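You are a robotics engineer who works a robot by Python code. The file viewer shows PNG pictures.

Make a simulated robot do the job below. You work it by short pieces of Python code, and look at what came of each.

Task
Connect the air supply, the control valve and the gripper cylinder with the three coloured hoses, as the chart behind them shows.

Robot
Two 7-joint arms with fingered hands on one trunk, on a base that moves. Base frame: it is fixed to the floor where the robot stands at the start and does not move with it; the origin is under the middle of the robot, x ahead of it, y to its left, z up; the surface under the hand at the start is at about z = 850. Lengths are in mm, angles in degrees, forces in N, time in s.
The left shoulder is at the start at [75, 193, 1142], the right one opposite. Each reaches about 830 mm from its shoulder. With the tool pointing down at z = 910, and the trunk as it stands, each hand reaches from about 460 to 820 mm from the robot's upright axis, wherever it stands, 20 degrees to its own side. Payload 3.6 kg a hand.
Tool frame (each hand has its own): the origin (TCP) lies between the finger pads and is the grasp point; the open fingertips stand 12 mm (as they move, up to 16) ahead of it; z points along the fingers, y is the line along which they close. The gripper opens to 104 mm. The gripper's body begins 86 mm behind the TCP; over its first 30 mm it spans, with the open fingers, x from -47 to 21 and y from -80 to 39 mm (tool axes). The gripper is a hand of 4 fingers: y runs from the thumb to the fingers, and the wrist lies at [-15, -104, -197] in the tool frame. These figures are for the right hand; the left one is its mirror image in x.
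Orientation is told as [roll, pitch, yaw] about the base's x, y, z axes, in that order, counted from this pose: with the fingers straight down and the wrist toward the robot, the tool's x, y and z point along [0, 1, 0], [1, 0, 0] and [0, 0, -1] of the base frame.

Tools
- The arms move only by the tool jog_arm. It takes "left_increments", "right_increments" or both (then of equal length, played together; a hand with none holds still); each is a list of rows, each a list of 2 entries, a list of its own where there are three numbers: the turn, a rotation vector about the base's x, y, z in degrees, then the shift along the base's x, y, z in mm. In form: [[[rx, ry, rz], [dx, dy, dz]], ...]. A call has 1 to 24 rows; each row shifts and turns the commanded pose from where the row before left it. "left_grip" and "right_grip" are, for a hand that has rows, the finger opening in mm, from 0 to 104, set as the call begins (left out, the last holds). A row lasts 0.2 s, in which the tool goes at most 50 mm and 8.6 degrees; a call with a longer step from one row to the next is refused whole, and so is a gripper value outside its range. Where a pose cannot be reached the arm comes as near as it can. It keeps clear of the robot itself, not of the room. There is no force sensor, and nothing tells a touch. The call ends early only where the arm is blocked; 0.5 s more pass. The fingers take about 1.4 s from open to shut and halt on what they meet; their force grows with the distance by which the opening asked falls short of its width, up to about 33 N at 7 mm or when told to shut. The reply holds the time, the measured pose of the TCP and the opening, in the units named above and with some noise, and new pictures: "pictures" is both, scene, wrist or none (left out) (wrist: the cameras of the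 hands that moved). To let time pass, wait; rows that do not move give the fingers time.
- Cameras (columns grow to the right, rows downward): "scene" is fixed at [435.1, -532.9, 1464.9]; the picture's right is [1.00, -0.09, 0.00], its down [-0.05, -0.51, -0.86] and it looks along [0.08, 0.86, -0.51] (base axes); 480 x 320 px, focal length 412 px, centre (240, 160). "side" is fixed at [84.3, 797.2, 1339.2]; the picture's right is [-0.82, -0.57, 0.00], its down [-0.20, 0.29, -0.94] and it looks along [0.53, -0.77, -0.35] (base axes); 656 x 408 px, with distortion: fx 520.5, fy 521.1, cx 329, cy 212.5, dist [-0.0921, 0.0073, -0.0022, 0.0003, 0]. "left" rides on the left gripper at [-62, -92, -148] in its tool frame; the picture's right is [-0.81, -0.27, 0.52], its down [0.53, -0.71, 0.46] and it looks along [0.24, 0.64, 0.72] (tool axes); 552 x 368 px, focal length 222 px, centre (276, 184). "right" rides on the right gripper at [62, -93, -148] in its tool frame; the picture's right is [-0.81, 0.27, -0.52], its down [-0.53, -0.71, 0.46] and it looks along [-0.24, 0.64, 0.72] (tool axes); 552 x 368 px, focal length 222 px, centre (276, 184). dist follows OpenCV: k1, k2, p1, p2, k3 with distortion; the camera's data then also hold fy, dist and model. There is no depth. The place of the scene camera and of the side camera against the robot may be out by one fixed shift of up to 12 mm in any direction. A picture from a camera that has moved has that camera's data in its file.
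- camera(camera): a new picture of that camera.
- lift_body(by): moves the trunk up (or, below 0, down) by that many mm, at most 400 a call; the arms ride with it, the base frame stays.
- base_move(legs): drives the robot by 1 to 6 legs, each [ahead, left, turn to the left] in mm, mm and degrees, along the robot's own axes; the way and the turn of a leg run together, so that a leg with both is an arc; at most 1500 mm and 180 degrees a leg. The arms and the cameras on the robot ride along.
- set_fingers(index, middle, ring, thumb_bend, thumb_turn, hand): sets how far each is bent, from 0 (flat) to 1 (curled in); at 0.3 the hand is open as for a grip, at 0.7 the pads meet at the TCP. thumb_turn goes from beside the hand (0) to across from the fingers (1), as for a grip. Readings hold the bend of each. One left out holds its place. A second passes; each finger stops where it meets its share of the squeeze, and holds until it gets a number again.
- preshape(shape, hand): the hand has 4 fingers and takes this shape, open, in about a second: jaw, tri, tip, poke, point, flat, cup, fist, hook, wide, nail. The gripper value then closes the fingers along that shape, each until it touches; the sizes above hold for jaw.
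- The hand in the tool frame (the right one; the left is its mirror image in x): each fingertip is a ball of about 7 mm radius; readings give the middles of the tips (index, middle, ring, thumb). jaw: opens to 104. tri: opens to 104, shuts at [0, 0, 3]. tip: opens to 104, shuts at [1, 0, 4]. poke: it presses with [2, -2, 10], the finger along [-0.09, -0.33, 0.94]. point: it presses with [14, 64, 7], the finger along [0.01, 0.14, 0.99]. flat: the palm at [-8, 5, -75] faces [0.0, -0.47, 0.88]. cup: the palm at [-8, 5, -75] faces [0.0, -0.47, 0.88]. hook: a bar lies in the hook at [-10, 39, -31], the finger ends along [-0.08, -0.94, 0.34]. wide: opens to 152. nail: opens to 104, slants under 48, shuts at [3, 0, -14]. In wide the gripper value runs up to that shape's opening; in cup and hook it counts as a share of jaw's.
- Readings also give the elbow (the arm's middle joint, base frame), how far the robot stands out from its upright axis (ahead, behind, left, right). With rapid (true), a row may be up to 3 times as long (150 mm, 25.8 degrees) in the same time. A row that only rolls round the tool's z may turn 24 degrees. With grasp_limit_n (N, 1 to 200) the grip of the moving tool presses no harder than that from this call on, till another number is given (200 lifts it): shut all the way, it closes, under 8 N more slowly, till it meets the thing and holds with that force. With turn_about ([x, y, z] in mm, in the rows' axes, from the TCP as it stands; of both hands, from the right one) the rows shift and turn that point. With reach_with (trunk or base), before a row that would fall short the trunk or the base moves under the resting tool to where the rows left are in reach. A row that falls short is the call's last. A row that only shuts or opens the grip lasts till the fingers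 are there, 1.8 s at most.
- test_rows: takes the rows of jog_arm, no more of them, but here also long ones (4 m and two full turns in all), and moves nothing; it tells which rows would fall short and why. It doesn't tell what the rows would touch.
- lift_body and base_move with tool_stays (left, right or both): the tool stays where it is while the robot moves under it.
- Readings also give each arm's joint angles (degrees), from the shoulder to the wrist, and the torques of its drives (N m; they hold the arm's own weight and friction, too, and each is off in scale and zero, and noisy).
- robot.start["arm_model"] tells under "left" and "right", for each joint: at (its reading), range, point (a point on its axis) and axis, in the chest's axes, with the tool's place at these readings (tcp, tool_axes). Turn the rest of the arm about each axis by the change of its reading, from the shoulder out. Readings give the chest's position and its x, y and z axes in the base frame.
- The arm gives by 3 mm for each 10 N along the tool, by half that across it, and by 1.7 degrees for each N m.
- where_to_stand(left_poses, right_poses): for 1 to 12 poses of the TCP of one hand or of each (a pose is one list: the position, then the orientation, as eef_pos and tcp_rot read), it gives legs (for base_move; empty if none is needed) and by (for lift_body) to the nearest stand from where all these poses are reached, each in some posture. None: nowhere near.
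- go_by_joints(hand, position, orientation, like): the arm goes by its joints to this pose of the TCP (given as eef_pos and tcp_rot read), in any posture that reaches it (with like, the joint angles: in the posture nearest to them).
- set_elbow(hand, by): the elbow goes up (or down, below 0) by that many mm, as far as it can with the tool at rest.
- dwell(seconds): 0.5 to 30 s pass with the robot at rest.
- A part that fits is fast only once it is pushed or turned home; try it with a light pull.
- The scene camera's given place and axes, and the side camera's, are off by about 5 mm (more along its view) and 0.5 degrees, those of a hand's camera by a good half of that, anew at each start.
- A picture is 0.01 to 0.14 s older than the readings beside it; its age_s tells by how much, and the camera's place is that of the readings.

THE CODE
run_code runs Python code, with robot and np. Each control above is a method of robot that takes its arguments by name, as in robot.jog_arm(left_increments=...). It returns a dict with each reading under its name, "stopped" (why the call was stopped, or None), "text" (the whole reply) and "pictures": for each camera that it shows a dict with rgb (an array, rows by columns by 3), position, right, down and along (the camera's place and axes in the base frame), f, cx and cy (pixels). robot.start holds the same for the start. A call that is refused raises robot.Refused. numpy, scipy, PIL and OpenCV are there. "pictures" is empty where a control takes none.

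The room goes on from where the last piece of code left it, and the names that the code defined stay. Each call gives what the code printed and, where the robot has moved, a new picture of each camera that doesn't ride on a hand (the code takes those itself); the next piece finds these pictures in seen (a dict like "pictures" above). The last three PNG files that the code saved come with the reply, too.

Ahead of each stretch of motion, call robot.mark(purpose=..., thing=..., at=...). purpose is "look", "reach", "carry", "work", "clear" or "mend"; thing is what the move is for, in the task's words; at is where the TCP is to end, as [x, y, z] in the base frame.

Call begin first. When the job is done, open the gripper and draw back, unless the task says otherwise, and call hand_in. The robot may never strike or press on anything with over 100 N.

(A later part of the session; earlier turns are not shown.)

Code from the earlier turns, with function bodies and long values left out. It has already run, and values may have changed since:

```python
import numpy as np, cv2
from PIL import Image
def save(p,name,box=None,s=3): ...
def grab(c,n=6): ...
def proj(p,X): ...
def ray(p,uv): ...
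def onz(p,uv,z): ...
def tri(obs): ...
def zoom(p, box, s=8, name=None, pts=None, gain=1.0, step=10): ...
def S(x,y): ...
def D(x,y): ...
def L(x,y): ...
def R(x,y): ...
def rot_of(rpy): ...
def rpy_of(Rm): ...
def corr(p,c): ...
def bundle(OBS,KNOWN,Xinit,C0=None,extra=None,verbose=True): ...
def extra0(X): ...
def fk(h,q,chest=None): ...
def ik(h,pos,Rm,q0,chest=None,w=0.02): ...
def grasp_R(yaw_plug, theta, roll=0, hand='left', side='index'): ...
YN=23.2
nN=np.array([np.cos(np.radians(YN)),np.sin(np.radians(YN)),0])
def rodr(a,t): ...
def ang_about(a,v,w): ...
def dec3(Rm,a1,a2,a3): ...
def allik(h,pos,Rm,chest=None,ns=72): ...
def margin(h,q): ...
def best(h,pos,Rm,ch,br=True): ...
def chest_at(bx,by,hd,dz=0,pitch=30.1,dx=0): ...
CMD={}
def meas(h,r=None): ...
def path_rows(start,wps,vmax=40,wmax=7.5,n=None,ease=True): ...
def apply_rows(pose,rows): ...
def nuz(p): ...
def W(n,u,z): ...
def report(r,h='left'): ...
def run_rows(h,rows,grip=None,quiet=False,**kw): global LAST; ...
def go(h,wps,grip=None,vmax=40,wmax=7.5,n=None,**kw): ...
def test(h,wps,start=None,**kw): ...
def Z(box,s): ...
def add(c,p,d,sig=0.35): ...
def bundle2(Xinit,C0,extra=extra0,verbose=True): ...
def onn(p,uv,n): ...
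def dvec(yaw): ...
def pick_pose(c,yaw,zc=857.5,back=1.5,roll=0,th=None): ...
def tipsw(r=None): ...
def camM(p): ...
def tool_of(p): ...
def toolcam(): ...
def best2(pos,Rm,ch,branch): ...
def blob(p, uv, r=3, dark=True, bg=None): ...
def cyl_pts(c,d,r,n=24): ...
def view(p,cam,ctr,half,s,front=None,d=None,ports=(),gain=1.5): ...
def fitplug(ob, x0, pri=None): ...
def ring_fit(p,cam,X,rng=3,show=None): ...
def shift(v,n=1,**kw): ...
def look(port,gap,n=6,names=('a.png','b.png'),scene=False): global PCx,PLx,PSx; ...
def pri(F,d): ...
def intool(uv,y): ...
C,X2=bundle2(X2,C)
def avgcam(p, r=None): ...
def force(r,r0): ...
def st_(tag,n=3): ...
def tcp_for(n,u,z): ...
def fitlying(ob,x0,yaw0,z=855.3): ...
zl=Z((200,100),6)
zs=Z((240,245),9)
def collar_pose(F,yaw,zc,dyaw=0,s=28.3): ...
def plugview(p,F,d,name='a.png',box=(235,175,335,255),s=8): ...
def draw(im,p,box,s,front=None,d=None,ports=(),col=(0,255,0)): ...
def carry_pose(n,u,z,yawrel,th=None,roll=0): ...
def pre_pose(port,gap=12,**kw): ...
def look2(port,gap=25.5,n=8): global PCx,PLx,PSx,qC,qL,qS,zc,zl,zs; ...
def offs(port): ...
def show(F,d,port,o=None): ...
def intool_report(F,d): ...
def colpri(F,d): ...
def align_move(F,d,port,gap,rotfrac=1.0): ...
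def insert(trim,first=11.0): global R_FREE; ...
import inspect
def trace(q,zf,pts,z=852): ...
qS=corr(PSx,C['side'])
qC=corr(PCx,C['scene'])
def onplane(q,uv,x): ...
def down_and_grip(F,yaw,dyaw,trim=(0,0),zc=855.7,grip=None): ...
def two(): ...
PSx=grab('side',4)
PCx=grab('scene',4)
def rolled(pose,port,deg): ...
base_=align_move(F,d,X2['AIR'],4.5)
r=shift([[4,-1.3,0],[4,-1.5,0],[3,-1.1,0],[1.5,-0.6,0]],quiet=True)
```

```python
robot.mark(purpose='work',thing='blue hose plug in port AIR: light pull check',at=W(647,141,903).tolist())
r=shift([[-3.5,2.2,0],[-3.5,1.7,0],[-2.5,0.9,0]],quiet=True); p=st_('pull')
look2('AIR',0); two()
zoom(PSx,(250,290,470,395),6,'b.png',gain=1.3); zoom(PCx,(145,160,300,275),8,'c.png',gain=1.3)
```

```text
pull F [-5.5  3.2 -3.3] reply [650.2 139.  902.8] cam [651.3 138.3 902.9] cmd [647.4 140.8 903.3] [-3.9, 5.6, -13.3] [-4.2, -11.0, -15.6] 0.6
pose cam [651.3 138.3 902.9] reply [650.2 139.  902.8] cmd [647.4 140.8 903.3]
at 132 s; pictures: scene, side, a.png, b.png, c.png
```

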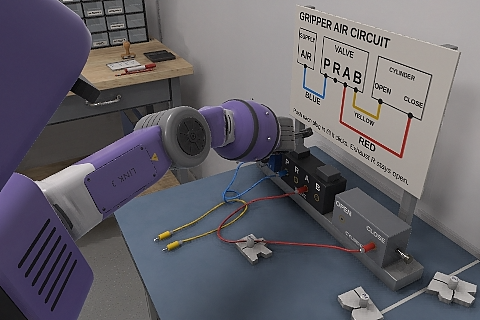

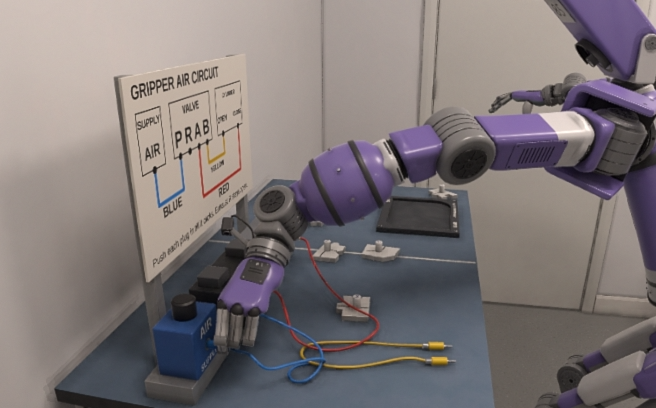

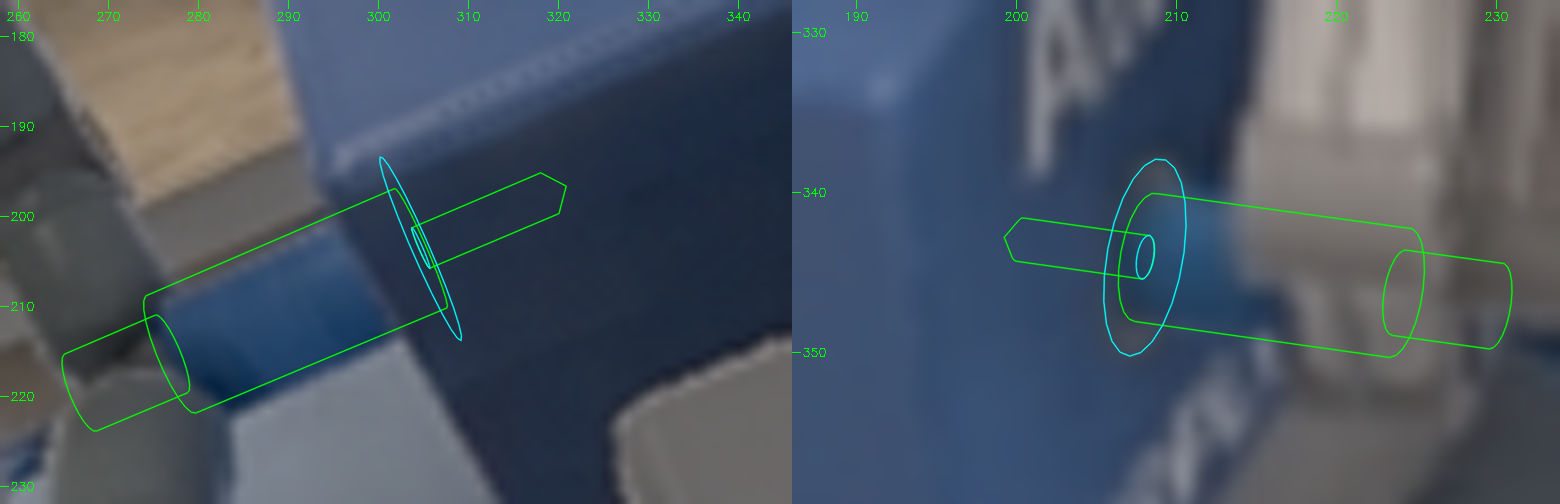

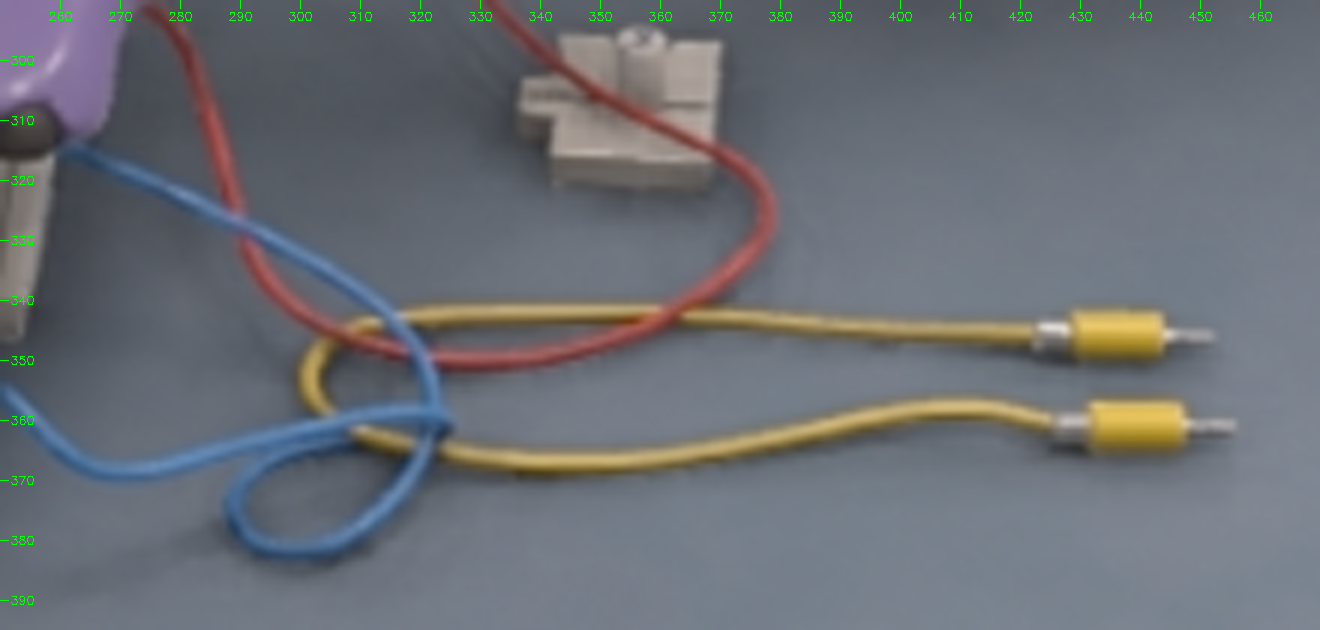

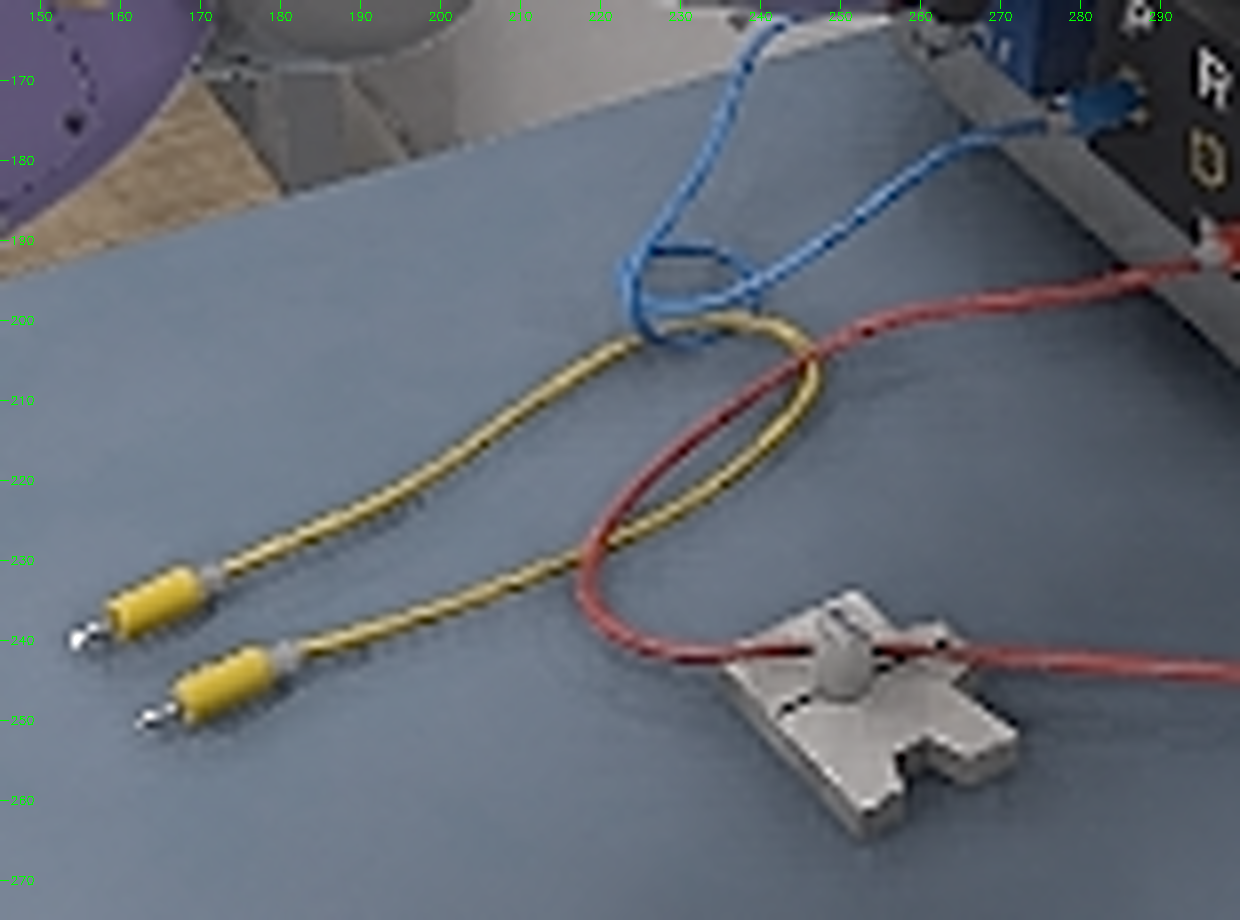

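```python
zs_=Z((250,290),6); zc_=Z((145,160),8)
Fy1,yy1=fitlying([(qS,13,zs_(1236,425),.7),(qS,-28.5,zs_(1071,427),.5),(qS,-12,zs_(1137,426),.5),(qC,13,zc_(74,641),.6),(qC,-28.5,zc_(212,577),.5),(qC,-12,zc_(155,602),.5)],W(345,30,855),-148)
Fy2,yy2=fitlying([(qS,13,zs_(1215,336),.7),(qS,-28.5,zs_(1052,334),.5),(qS,-12,zs_(1118,335),.5),(qC,13,zc_(141,719),.6),(qC,-28.5,zc_(286,656),.5),(qC,-12,zc_(225,684),.5)],W(350,-10,855),-148)
print('spacing',(Fy2-Fy1)@dvec(yy1),(Fy2-Fy1)@dvec(yy1+90))
Fy1=Fy1+W(0.6,0.6,-0.4)
pc,Rc=CMD['left']; up=(pc+W(-8,-3,32),Rc); mid=(W(545,100,955),grasp_R(YN-55,10,6)); mid2=(W(440,55,935),grasp_R(YN-125,12))
wps=[mid,mid2,collar_pose(Fy1,yy1,900),collar_pose(Fy1,yy1,870)]
rows=path_rows(CMD['left'],[up]+wps+[collar_pose(Fy1,yy1,855.7)],vmax=45,wmax=8.4,ease=False); print(len(rows))
print(robot.test_rows(left_increments=rows[:24])['text'])
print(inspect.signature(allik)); print(robot.start['arm_model']['left'])
```

```text
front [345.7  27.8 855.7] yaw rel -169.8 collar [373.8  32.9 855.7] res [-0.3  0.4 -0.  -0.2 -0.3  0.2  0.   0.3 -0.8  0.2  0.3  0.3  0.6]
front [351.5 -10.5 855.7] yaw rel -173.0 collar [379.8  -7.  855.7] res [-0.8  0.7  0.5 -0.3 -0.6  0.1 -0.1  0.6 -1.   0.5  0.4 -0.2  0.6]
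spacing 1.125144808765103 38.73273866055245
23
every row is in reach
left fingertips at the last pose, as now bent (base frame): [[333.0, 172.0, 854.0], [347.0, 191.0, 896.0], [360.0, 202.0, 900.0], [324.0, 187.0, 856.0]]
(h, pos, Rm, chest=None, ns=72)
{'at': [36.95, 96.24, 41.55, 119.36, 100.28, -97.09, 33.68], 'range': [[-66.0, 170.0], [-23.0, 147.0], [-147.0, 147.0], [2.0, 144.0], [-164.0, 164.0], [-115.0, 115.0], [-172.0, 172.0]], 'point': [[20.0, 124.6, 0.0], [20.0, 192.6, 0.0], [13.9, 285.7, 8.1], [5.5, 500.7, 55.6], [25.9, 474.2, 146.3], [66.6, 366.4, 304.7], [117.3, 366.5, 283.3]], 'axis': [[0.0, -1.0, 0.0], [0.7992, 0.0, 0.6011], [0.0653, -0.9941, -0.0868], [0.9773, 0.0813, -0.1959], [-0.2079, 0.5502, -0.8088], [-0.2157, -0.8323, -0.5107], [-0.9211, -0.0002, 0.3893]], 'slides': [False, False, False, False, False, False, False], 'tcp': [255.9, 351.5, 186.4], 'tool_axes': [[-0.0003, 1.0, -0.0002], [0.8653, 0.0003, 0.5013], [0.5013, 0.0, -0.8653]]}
at 132 s; pictures: scene, side
```

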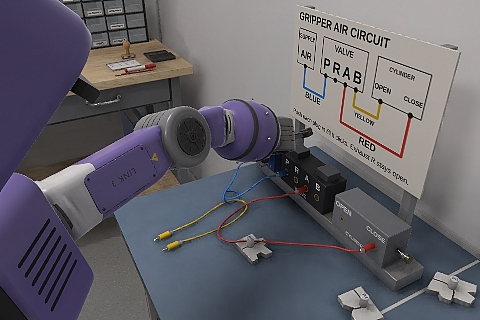

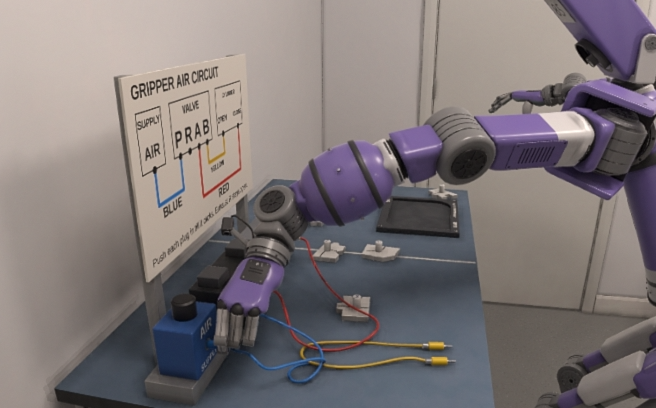

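```python
up=(pc+W(-5,0,32),Rc)
robot.mark(purpose='clear',thing='blue hose plug in port AIR',at=up[0].tolist())
r=shift([[0,0,0]],grip=17,quiet=True)
r=go('left',[up],n=2,quiet=True)
robot.mark(purpose='reach',thing='yellow hose, first plug',at=collar_pose(Fy1,yy1,855.7)[0].tolist())
r=go('left',wps,vmax=45,wmax=8.2)
pl=avgcam(grab('left',6)); plugview(pl,Fy1,dvec(yy1),'a.png',box=(235,160,335,255),s=8)
PSx=grab('side',6); PCx=grab('scene',6)
Image.fromarray(np.hstack([zoom(PSx,(195,290,340,390),5,gain=1.5),zoom(PCx,(210,135,320,235),5,gain=1.5)])).save('b.png')
Image.fromarray(np.hstack([zoom(PSx,(385,315,460,375),9,gain=1.3),zoom(PCx,(135,200,210,260),9,gain=1.3)])).save('c.png')
```

```text
t 138.9 stop None nuz [372.5  33.9 852.1] err(nuz) [-1.8  1.5 -3. ] roterr [-0.5  0.  -0.2] gap 17.5
  q [19.4, 111.4, -68.2, 67.9, 11.5, 76.8, 48.1] elbow [ 251.2   -7.5 1227.5] tips [[-3.5, 16.8, -14.4], [8.9, -3.9, -46.9], [25.0, -6.8, -55.7], [-3.6, -15.6, -14.9]] bend [0.73, 0.93, 0.95, 0.5, 1.0]
pose cam [372.5  33.2 852.7] reply [372.5  33.9 852.1] cmd [374.3  32.4 855.1]
at 139 s; pictures: scene, side, a.png, b.png, c.png
```

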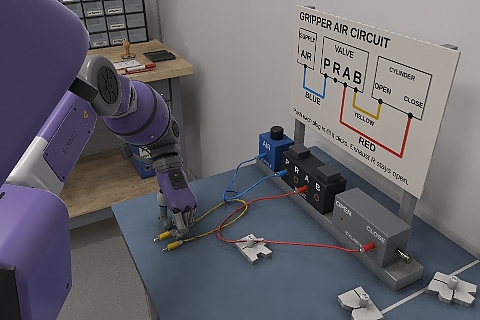

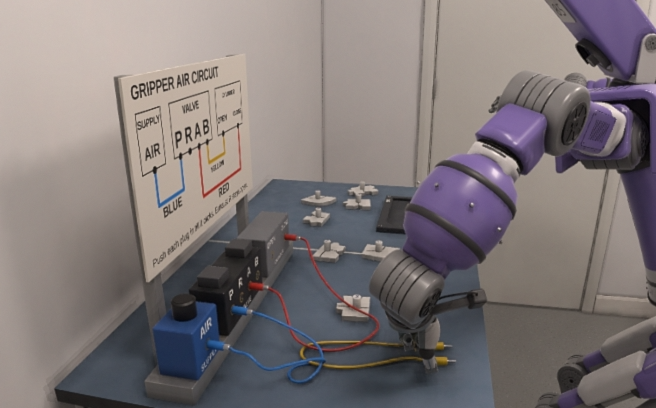

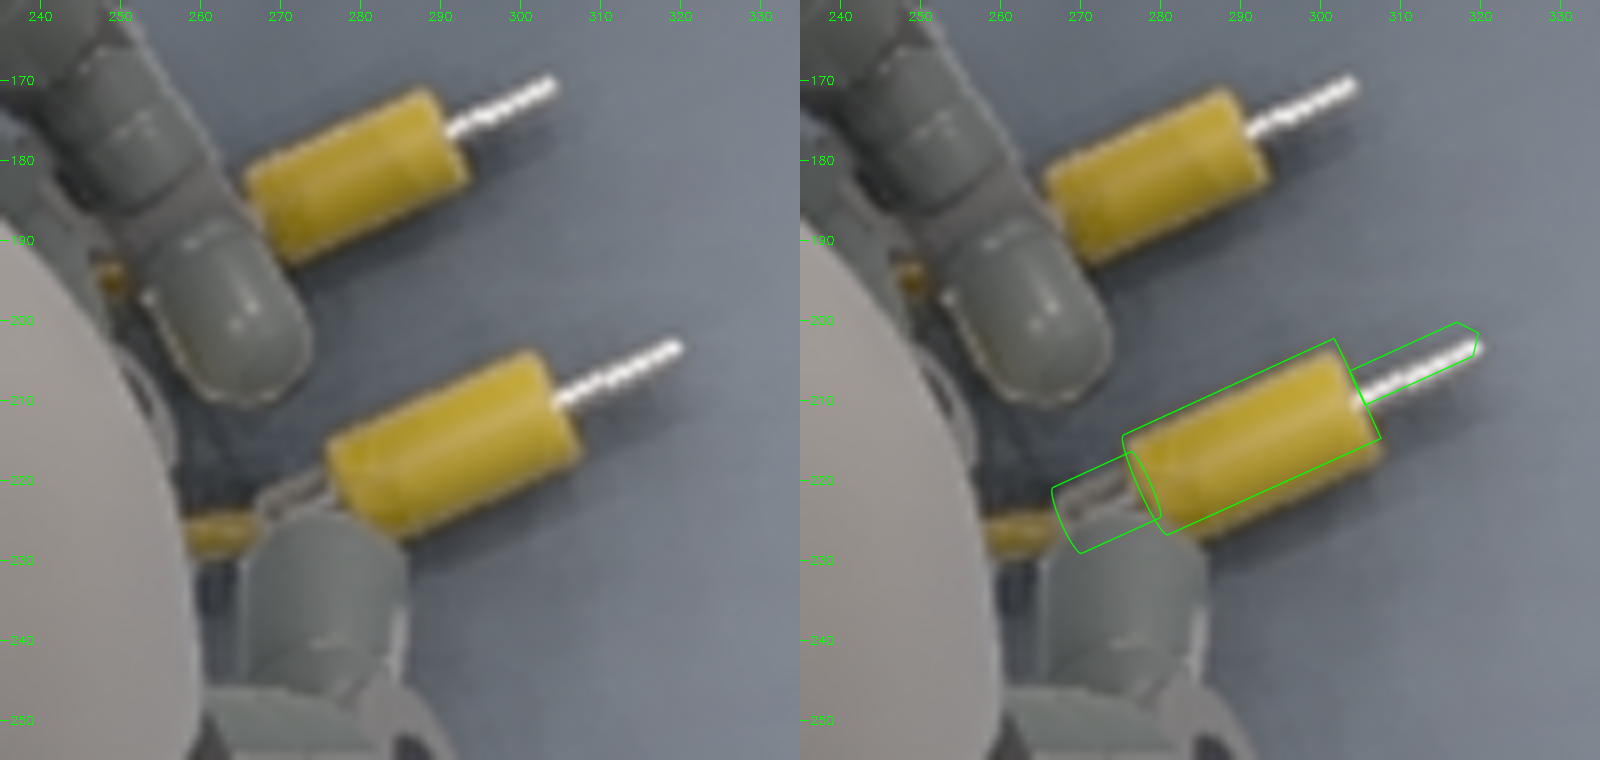

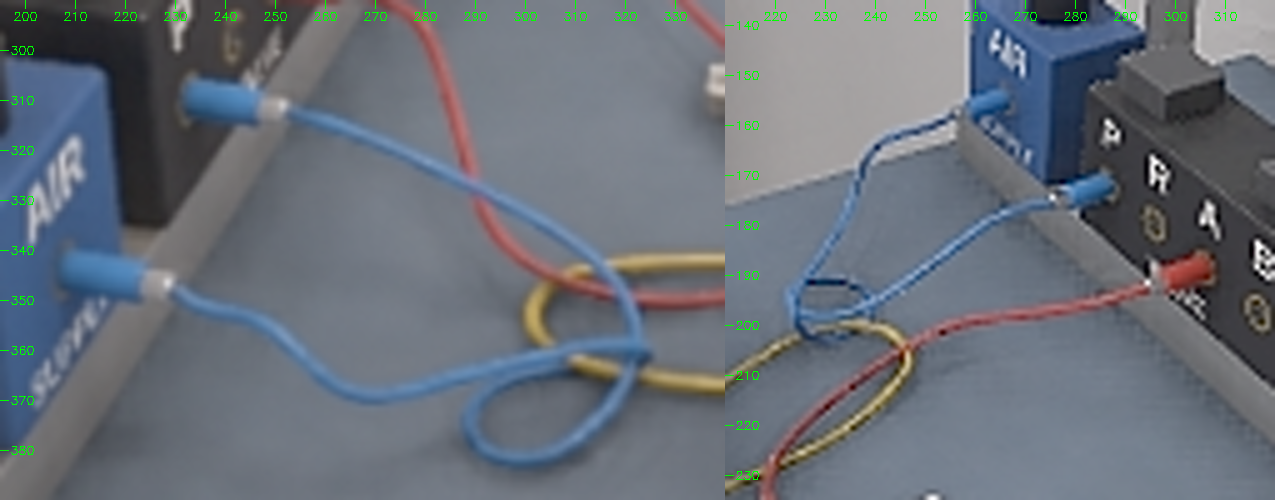

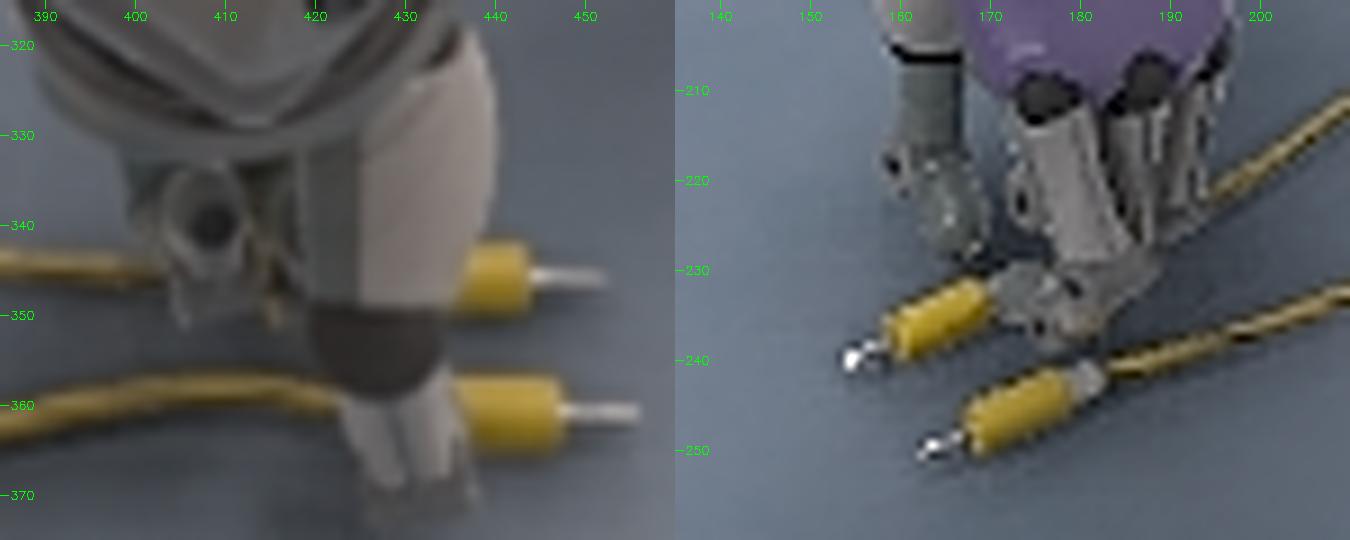

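```python
qL=corr(pl,C['left']); pT,RT=tool_of(pl); za=Z((235,160),8)
qS=corr(PSx,C['side']); qC=corr(PCx,C['scene'])
F1,y1_=fitlying([(qL,13.2,za(684,348),.5),(qL,0,za(555,403),.5),(qL,-12,za(457,448),.5),(qL,-24,za(354,495),.7),(qS,-28.5,zs_(1071,427),1.5),(qC,13,zc_(74,641),1.5)],Fy1,yy1)
F2,y2_=fitlying([(qL,13.2,za(557,83),.5),(qL,0,za(447,134),.5),(qL,-24,za(268,219),.7),(qC,13,zc_(141,719),1.5)],Fy2,yy2)
print('y1 collar in tool',(RT.T@(F1-28.5*dvec(y1_)-pT)).round(1),'y2',(RT.T@(F2-28.5*dvec(y2_)-pT)).round(1))
err=pT-CMD['left'][0]; print('err along,left,z',err@dvec(y1_),err@dvec(y1_+90),err[2])
gp=collar_pose(F1,y1_,857)
wB=[carry_pose(378,34,890,-168),carry_pose(415,10,940,-125),carry_pose(490,-35,958,-62,roll=6),carry_pose(560,-72,940,-8,th=9,roll=15),carry_pose(598,-78,919,3,th=8,roll=18),carry_pose(626,-78.3,913.5,3,th=8,roll=18)]
rows=path_rows(CMD['left'],wB,vmax=45,wmax=8.4,ease=False); print(len(rows))
print(robot.test_rows(left_increments=rows[:24])['text'])
```

```text
front [346.1  30.1 855.2] yaw rel -170.5 collar [374.2  34.8 855.2] res [-0.5  0.1  1.8 -0.5 -0.6  0.2 -1.   0.1 -0.3  0.6 -0.1 -0.2 -0.1]
front [351.8  -8.4 855.3] yaw rel -169.9 collar [379.8  -3.4 855.3] res [-0.5  0.2  1.  -0.3 -0.6  0.2 -0.   0.  -0. ]
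y1 collar in tool [ 1.3 -0.9 -3.1] y2 [ 0.2 37.7 -2.7]
err along,left,z 1.5525735381031807 -1.4090486056519977 -2.682731672334967
22
every row is in reach
left fingertips at the last pose, as now bent (base frame): [[597.0, 190.0, 921.0], [595.0, 157.0, 944.0], [582.0, 145.0, 949.0], [611.0, 162.0, 912.0]]
at 139 s; pictures: scene, side
```

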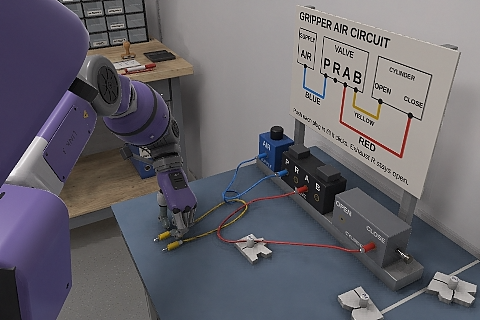

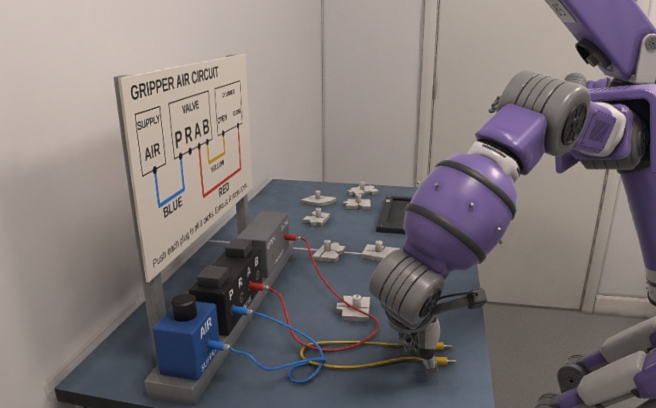

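```python
a0,a1=down_and_grip(Fy1,yy1,0,trim=(-1.8,-1.6),zc=857.2,grip=12)
BX=(235,160,335,260)
Image.fromarray(np.hstack([zoom(a0,BX,7,gain=1.6),zoom(a1,BX,7,gain=1.6)])).save('a.png')
```

```text
down [array([376.8,  22.3, 857.3]), array([372.4,  48.2, 859. ])] [-3.3, 12.6, -13.6] [-3.4, -13.7, -15.4] err [-0.8  0.3  1. ] F [ 0.5  0.4 -2.8]
shut 7.0 [-4.1, 8.7, -14.6] [-1.9, -11.5, -16.4]
at 141 s; pictures: scene, side, a.png
```

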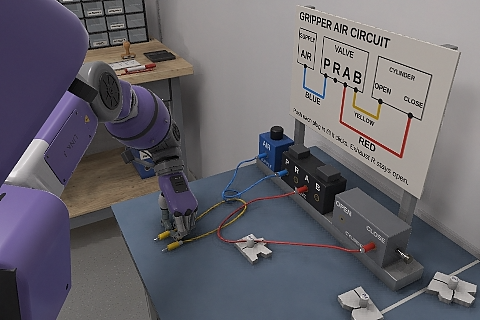

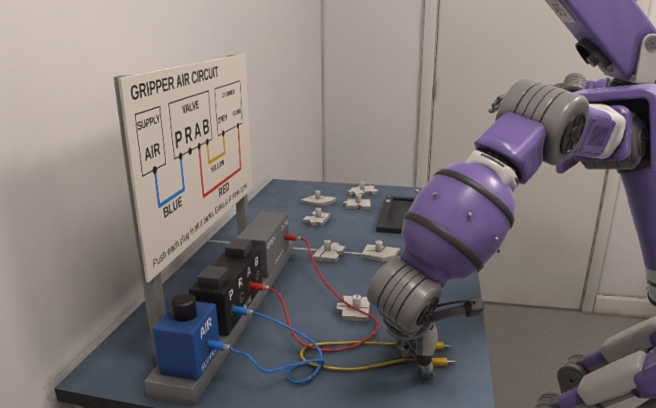

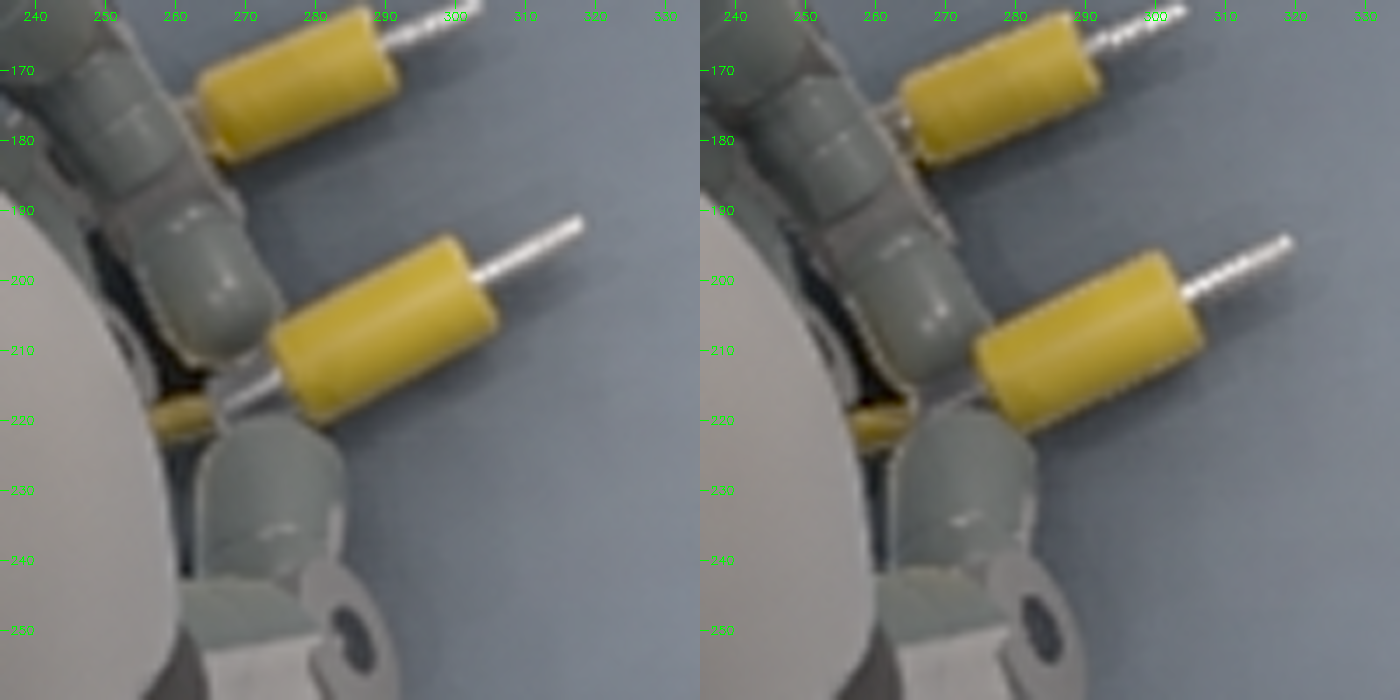

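```python
robot.mark(purpose='carry',thing='yellow hose, first plug to port B',at=wB[-1][0].tolist())
r=shift([[0,0,5],[0,0,8],[2,0,10]],grip=0,grasp_limit_n=12)
a2=grab('left',4); zoom(a2,BX,7,'a.png',gain=1.6)
wB=[carry_pose(388,30,905,-160),carry_pose(420,10,940,-122),carry_pose(490,-30,955,-62,roll=6),carry_pose(560,-68,940,-8,th=9,roll=15),carry_pose(598,-78,919,3,th=8,roll=18),carry_pose(626,-78.3,913.5,3,th=8,roll=18)]
rows=path_rows(CMD['left'],wB,vmax=45,wmax=8.4,ease=False); print(len(rows))
print(robot.test_rows(left_increments=rows[:24])['text'])
```

```text
t 142.1 stop None nuz [378.1  36.4 863.3] err(nuz) [ 0.4  2.  -2. ] roterr [-0.2 -0.  -0.1] gap 4.9
  q [19.5, 112.2, -68.0, 67.0, 11.6, 78.2, 48.9] elbow [ 253.1   -9.6 1229.7] tips [[-3.5, 8.1, -13.5], [7.0, -3.7, -57.3], [24.8, -4.6, -63.5], [-1.9, -11.5, -16.4]] bend [0.75, 0.99, 1.0, 0.5, 1.0]
22
every row is in reach
left fingertips at the last pose, as now bent (base frame): [[602.0, 183.0, 919.0], [596.0, 154.0, 954.0], [581.0, 143.0, 959.0], [608.0, 165.0, 914.0]]
at 142 s; pictures: scene, side, a.png
```

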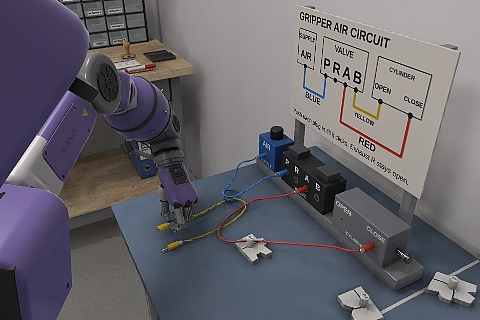

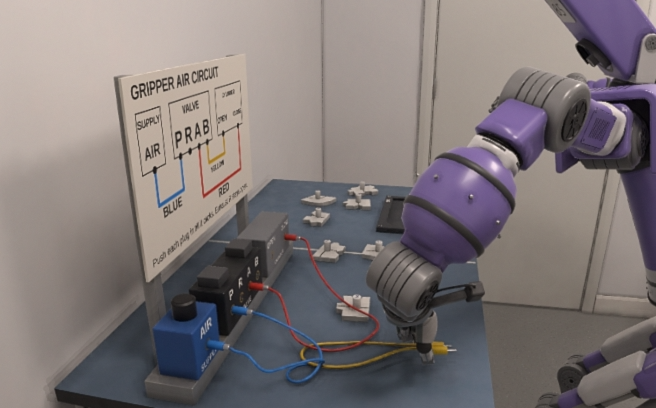

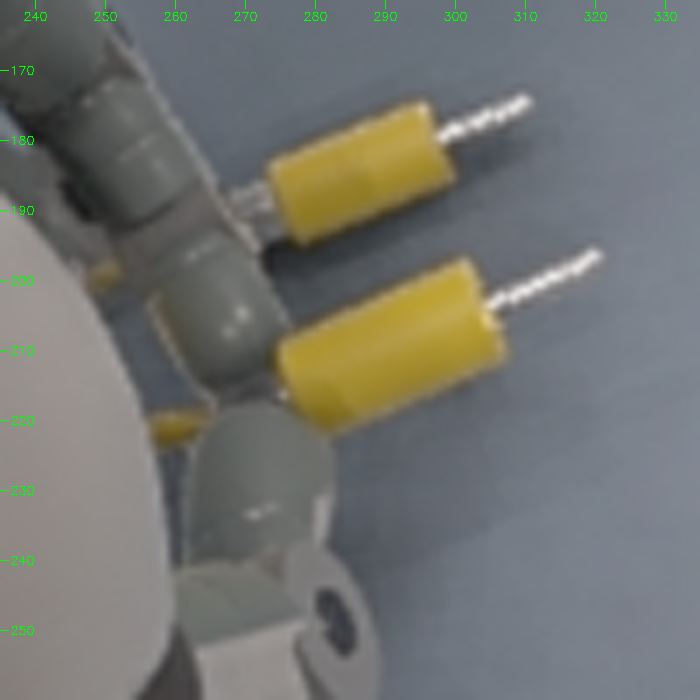

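```python
r=go('left',wB,vmax=35,wmax=7.8)
look2('B')
```

```text
t 149.3 stop None nuz [623.3 -73.2 902. ] err(nuz) [-0.8 -0.6 -1. ] roterr [ 0.5  0.1 -0.3] gap 0.8
  q [-34.5, 126.3, 24.5, 73.0, 73.7, -87.8, 140.6] elbow [ 361.8 -135.8 1205.3] tips [[-4.1, 7.0, -12.7], [7.7, -2.0, -58.1], [25.3, -5.4, -65.3], [-1.5, -10.6, -14.8]] bend [0.75, 1.0, 1.0, 0.5, 1.0]
pose cam [625.4 -72.8 902.6] reply [623.3 -73.2 902. ] cmd [624.1 -72.5 903. ]
at 149 s; pictures: scene, side, a.png, b.png, c.png
```

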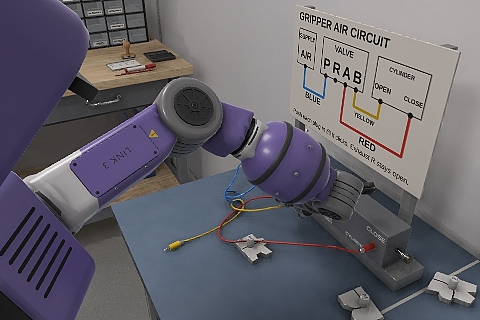

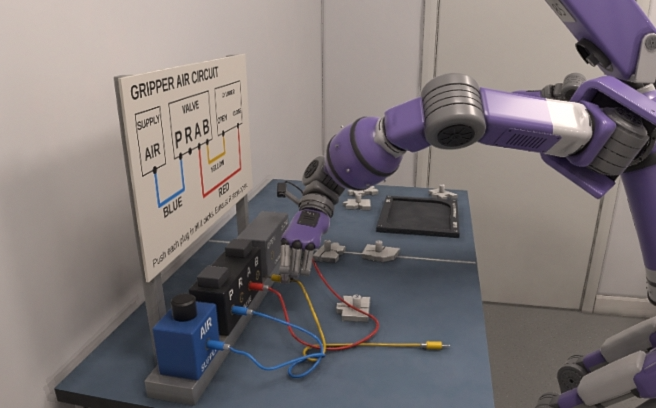

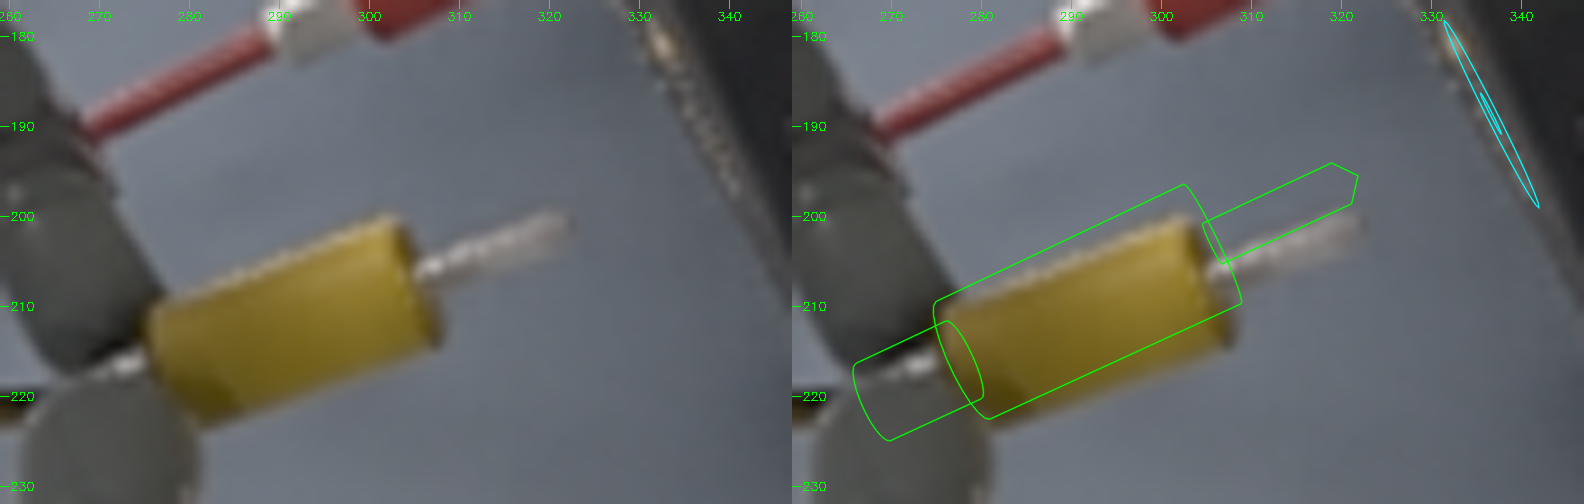

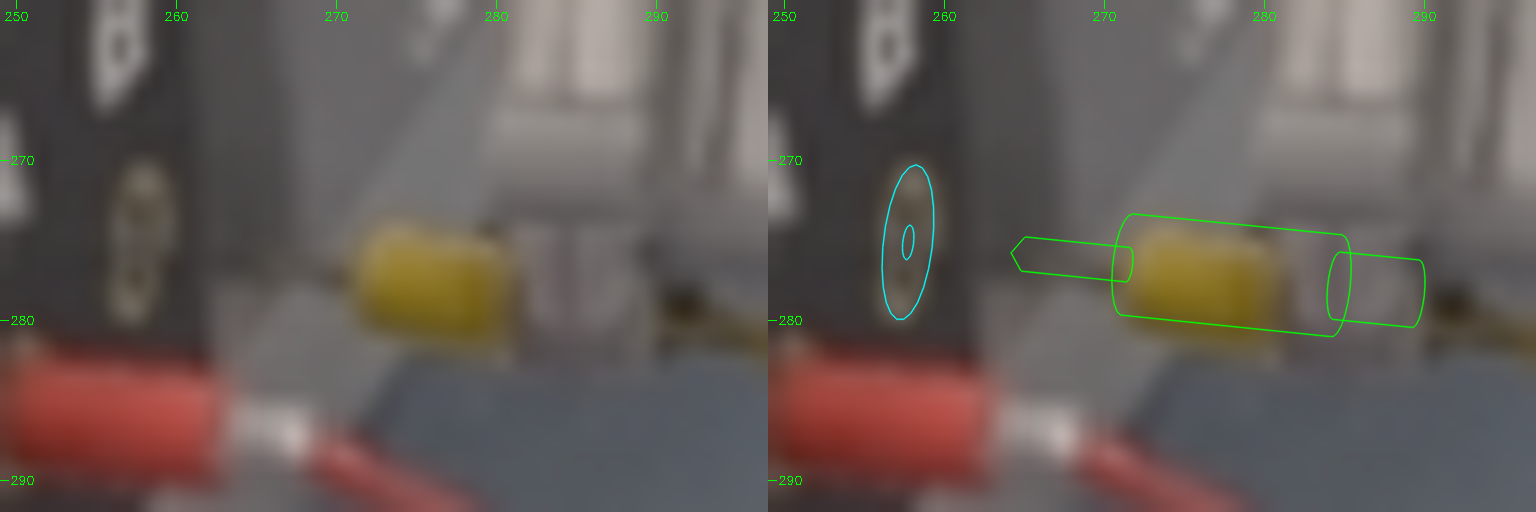

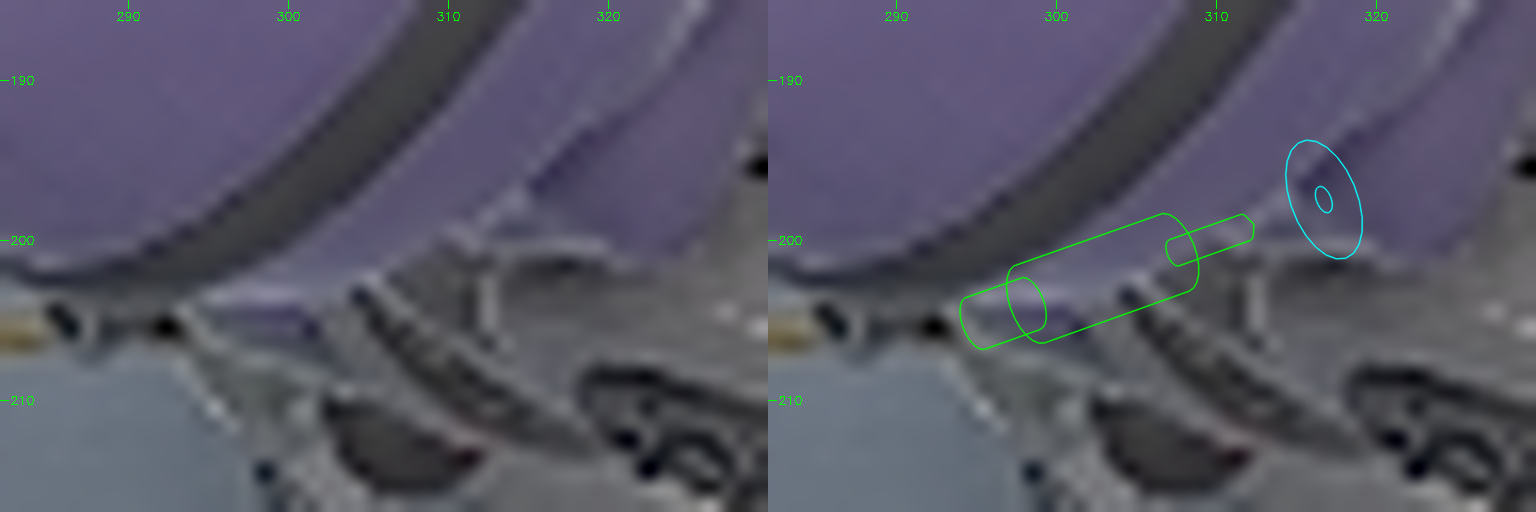

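```python
oL=ring_fit(PLx,'left',X2['B'],rng=2)[1]; oS=ring_fit(PSx,'side',X2['B'],rng=1.5)[1]; print(oL,oS)
ob=[(qL,13.5,zl(573,222)-oL,.4),(qL,0,zl(418,278)-oL,.4),(qL,-24,zl(172,370)-oL,.6),
    (qS,0,zs(366,280)-oS,(.7,.4)),(qS,-14,zs(480,294)-oS,(3,.4)),(qS,8,zs(300,272)-oS,(3,.8))]
F,d=fitplug(ob,X2['B']-25*nN,colpri); print('tip',nuz(F+13.5*d),'port',nuz(X2['B']),'collar in tool',(CMD['left'][1].T@(F-28.5*d-CMD['left'][0])).round(1))
show(F,d,'B')
zoom(PSx,(215,235,400,395),6,'c.png',gain=1.4)
```

```text
[-0.3 -0.7] [-0.1  0.2]
front [653.8 -80.4 911. ] yaw,pitch [-4.6 -1.9] sd [0.3 0.4 0.4 1.8 1.6] res [-0.2 -0.1  1.  -0.2 -1.   0.3  0.8 -0.   0.3 -0.2  0.2  0.  -0.2 -0.1
  0.5  0.6]
tip [667.2 -81.5 910.6] port [680.5 -78.3 913.5] collar in tool [ -2.4  -2.6 -10.1]
at 149 s; pictures: a.png, b.png, c.png
```

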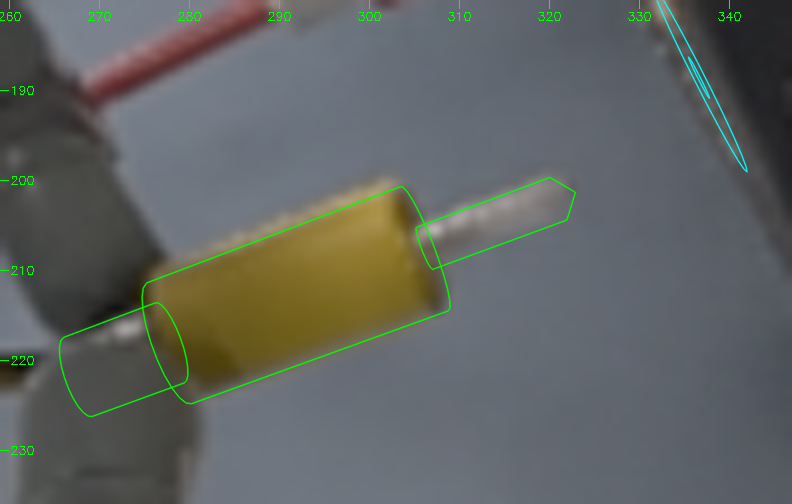

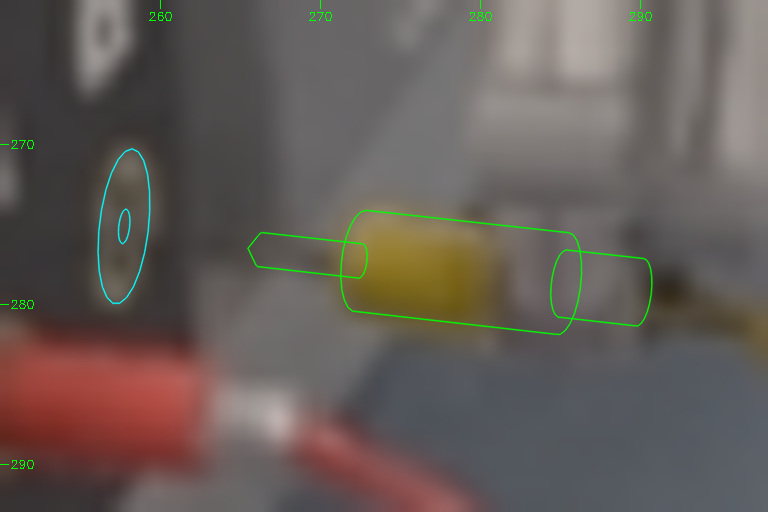

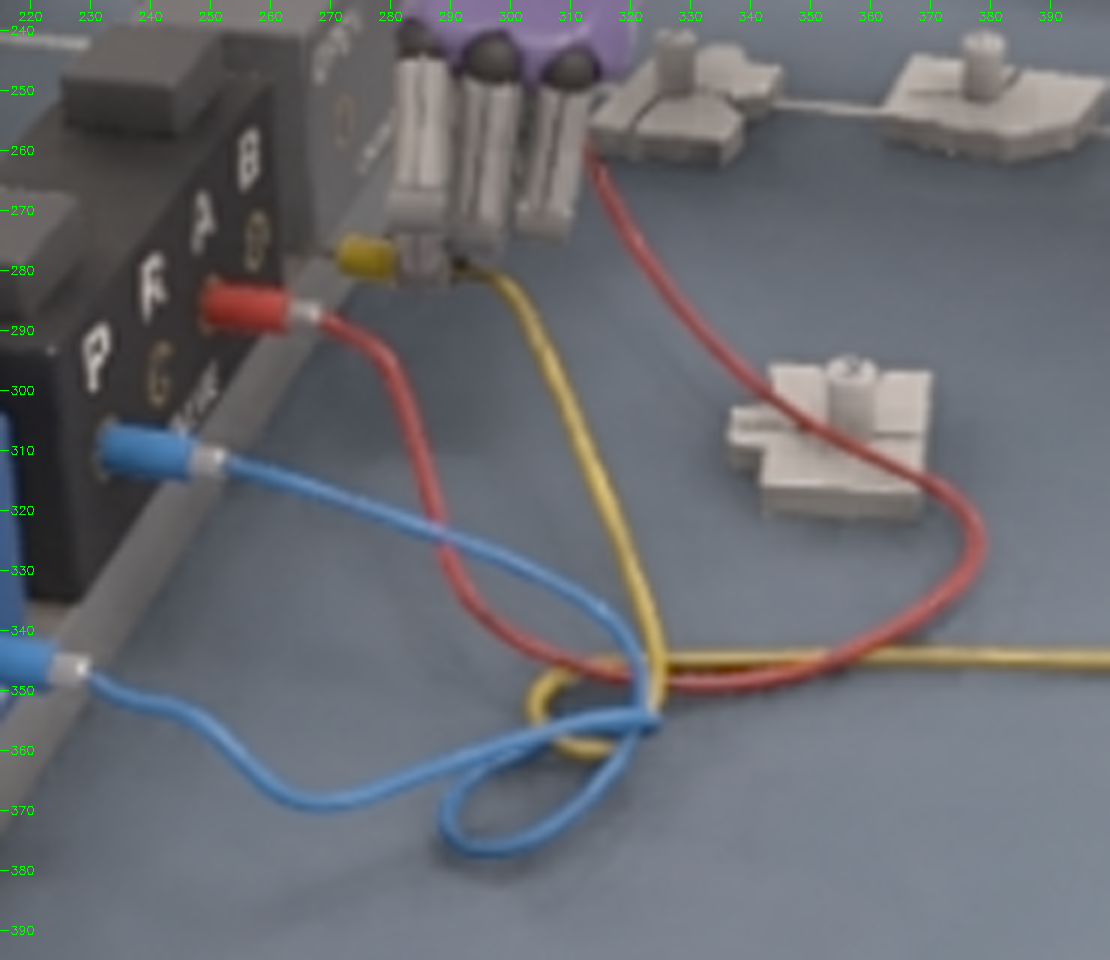

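```python
robot.mark(purpose='work',thing='yellow hose plug into port B',at=W(653,-73,904).tolist())
pa,Ra=align_move(F,d,X2['B'],4.5)
test('left',[(pa,Ra),(pa+W(26,-4,0),Ra)],vmax=8)
r=go('left',[(pa+W(0,-0.3,0.3),Ra)],n=3); R_FREE=r
look2('B',18)
```

```text
6 rows: every row is in reach
left fingertips at the last pose, as now bent (base frame): [[635.0, 192.0, 918.0], [629.0, 163.0, 956.0], [616.0, 150.0, 959.0], [640.0, 176.0, 915.0]]
t 150.2 stop None nuz [630.3 -72.6 903.8] err(nuz) [-2.3  0.6 -1. ] roterr [ 0.4  0.1 -0.3] gap 1.0
  q [-37.7, 128.5, 26.3, 67.1, 76.8, -88.6, 141.7] elbow [ 368.9 -148.5 1196.2] tips [[-4.1, 7.0, -12.7], [7.7, -2.0, -58.1], [25.3, -5.4, -65.3], [-1.5, -10.6, -14.8]] bend [0.75, 1.0, 1.0, 0.5, 1.0]
pose cam [633.3 -73.5 903.3] reply [630.3 -72.6 903.8] cmd [632.5 -73.1 904.8]
at 150 s; pictures: scene, side, a.png, b.png, c.png
```

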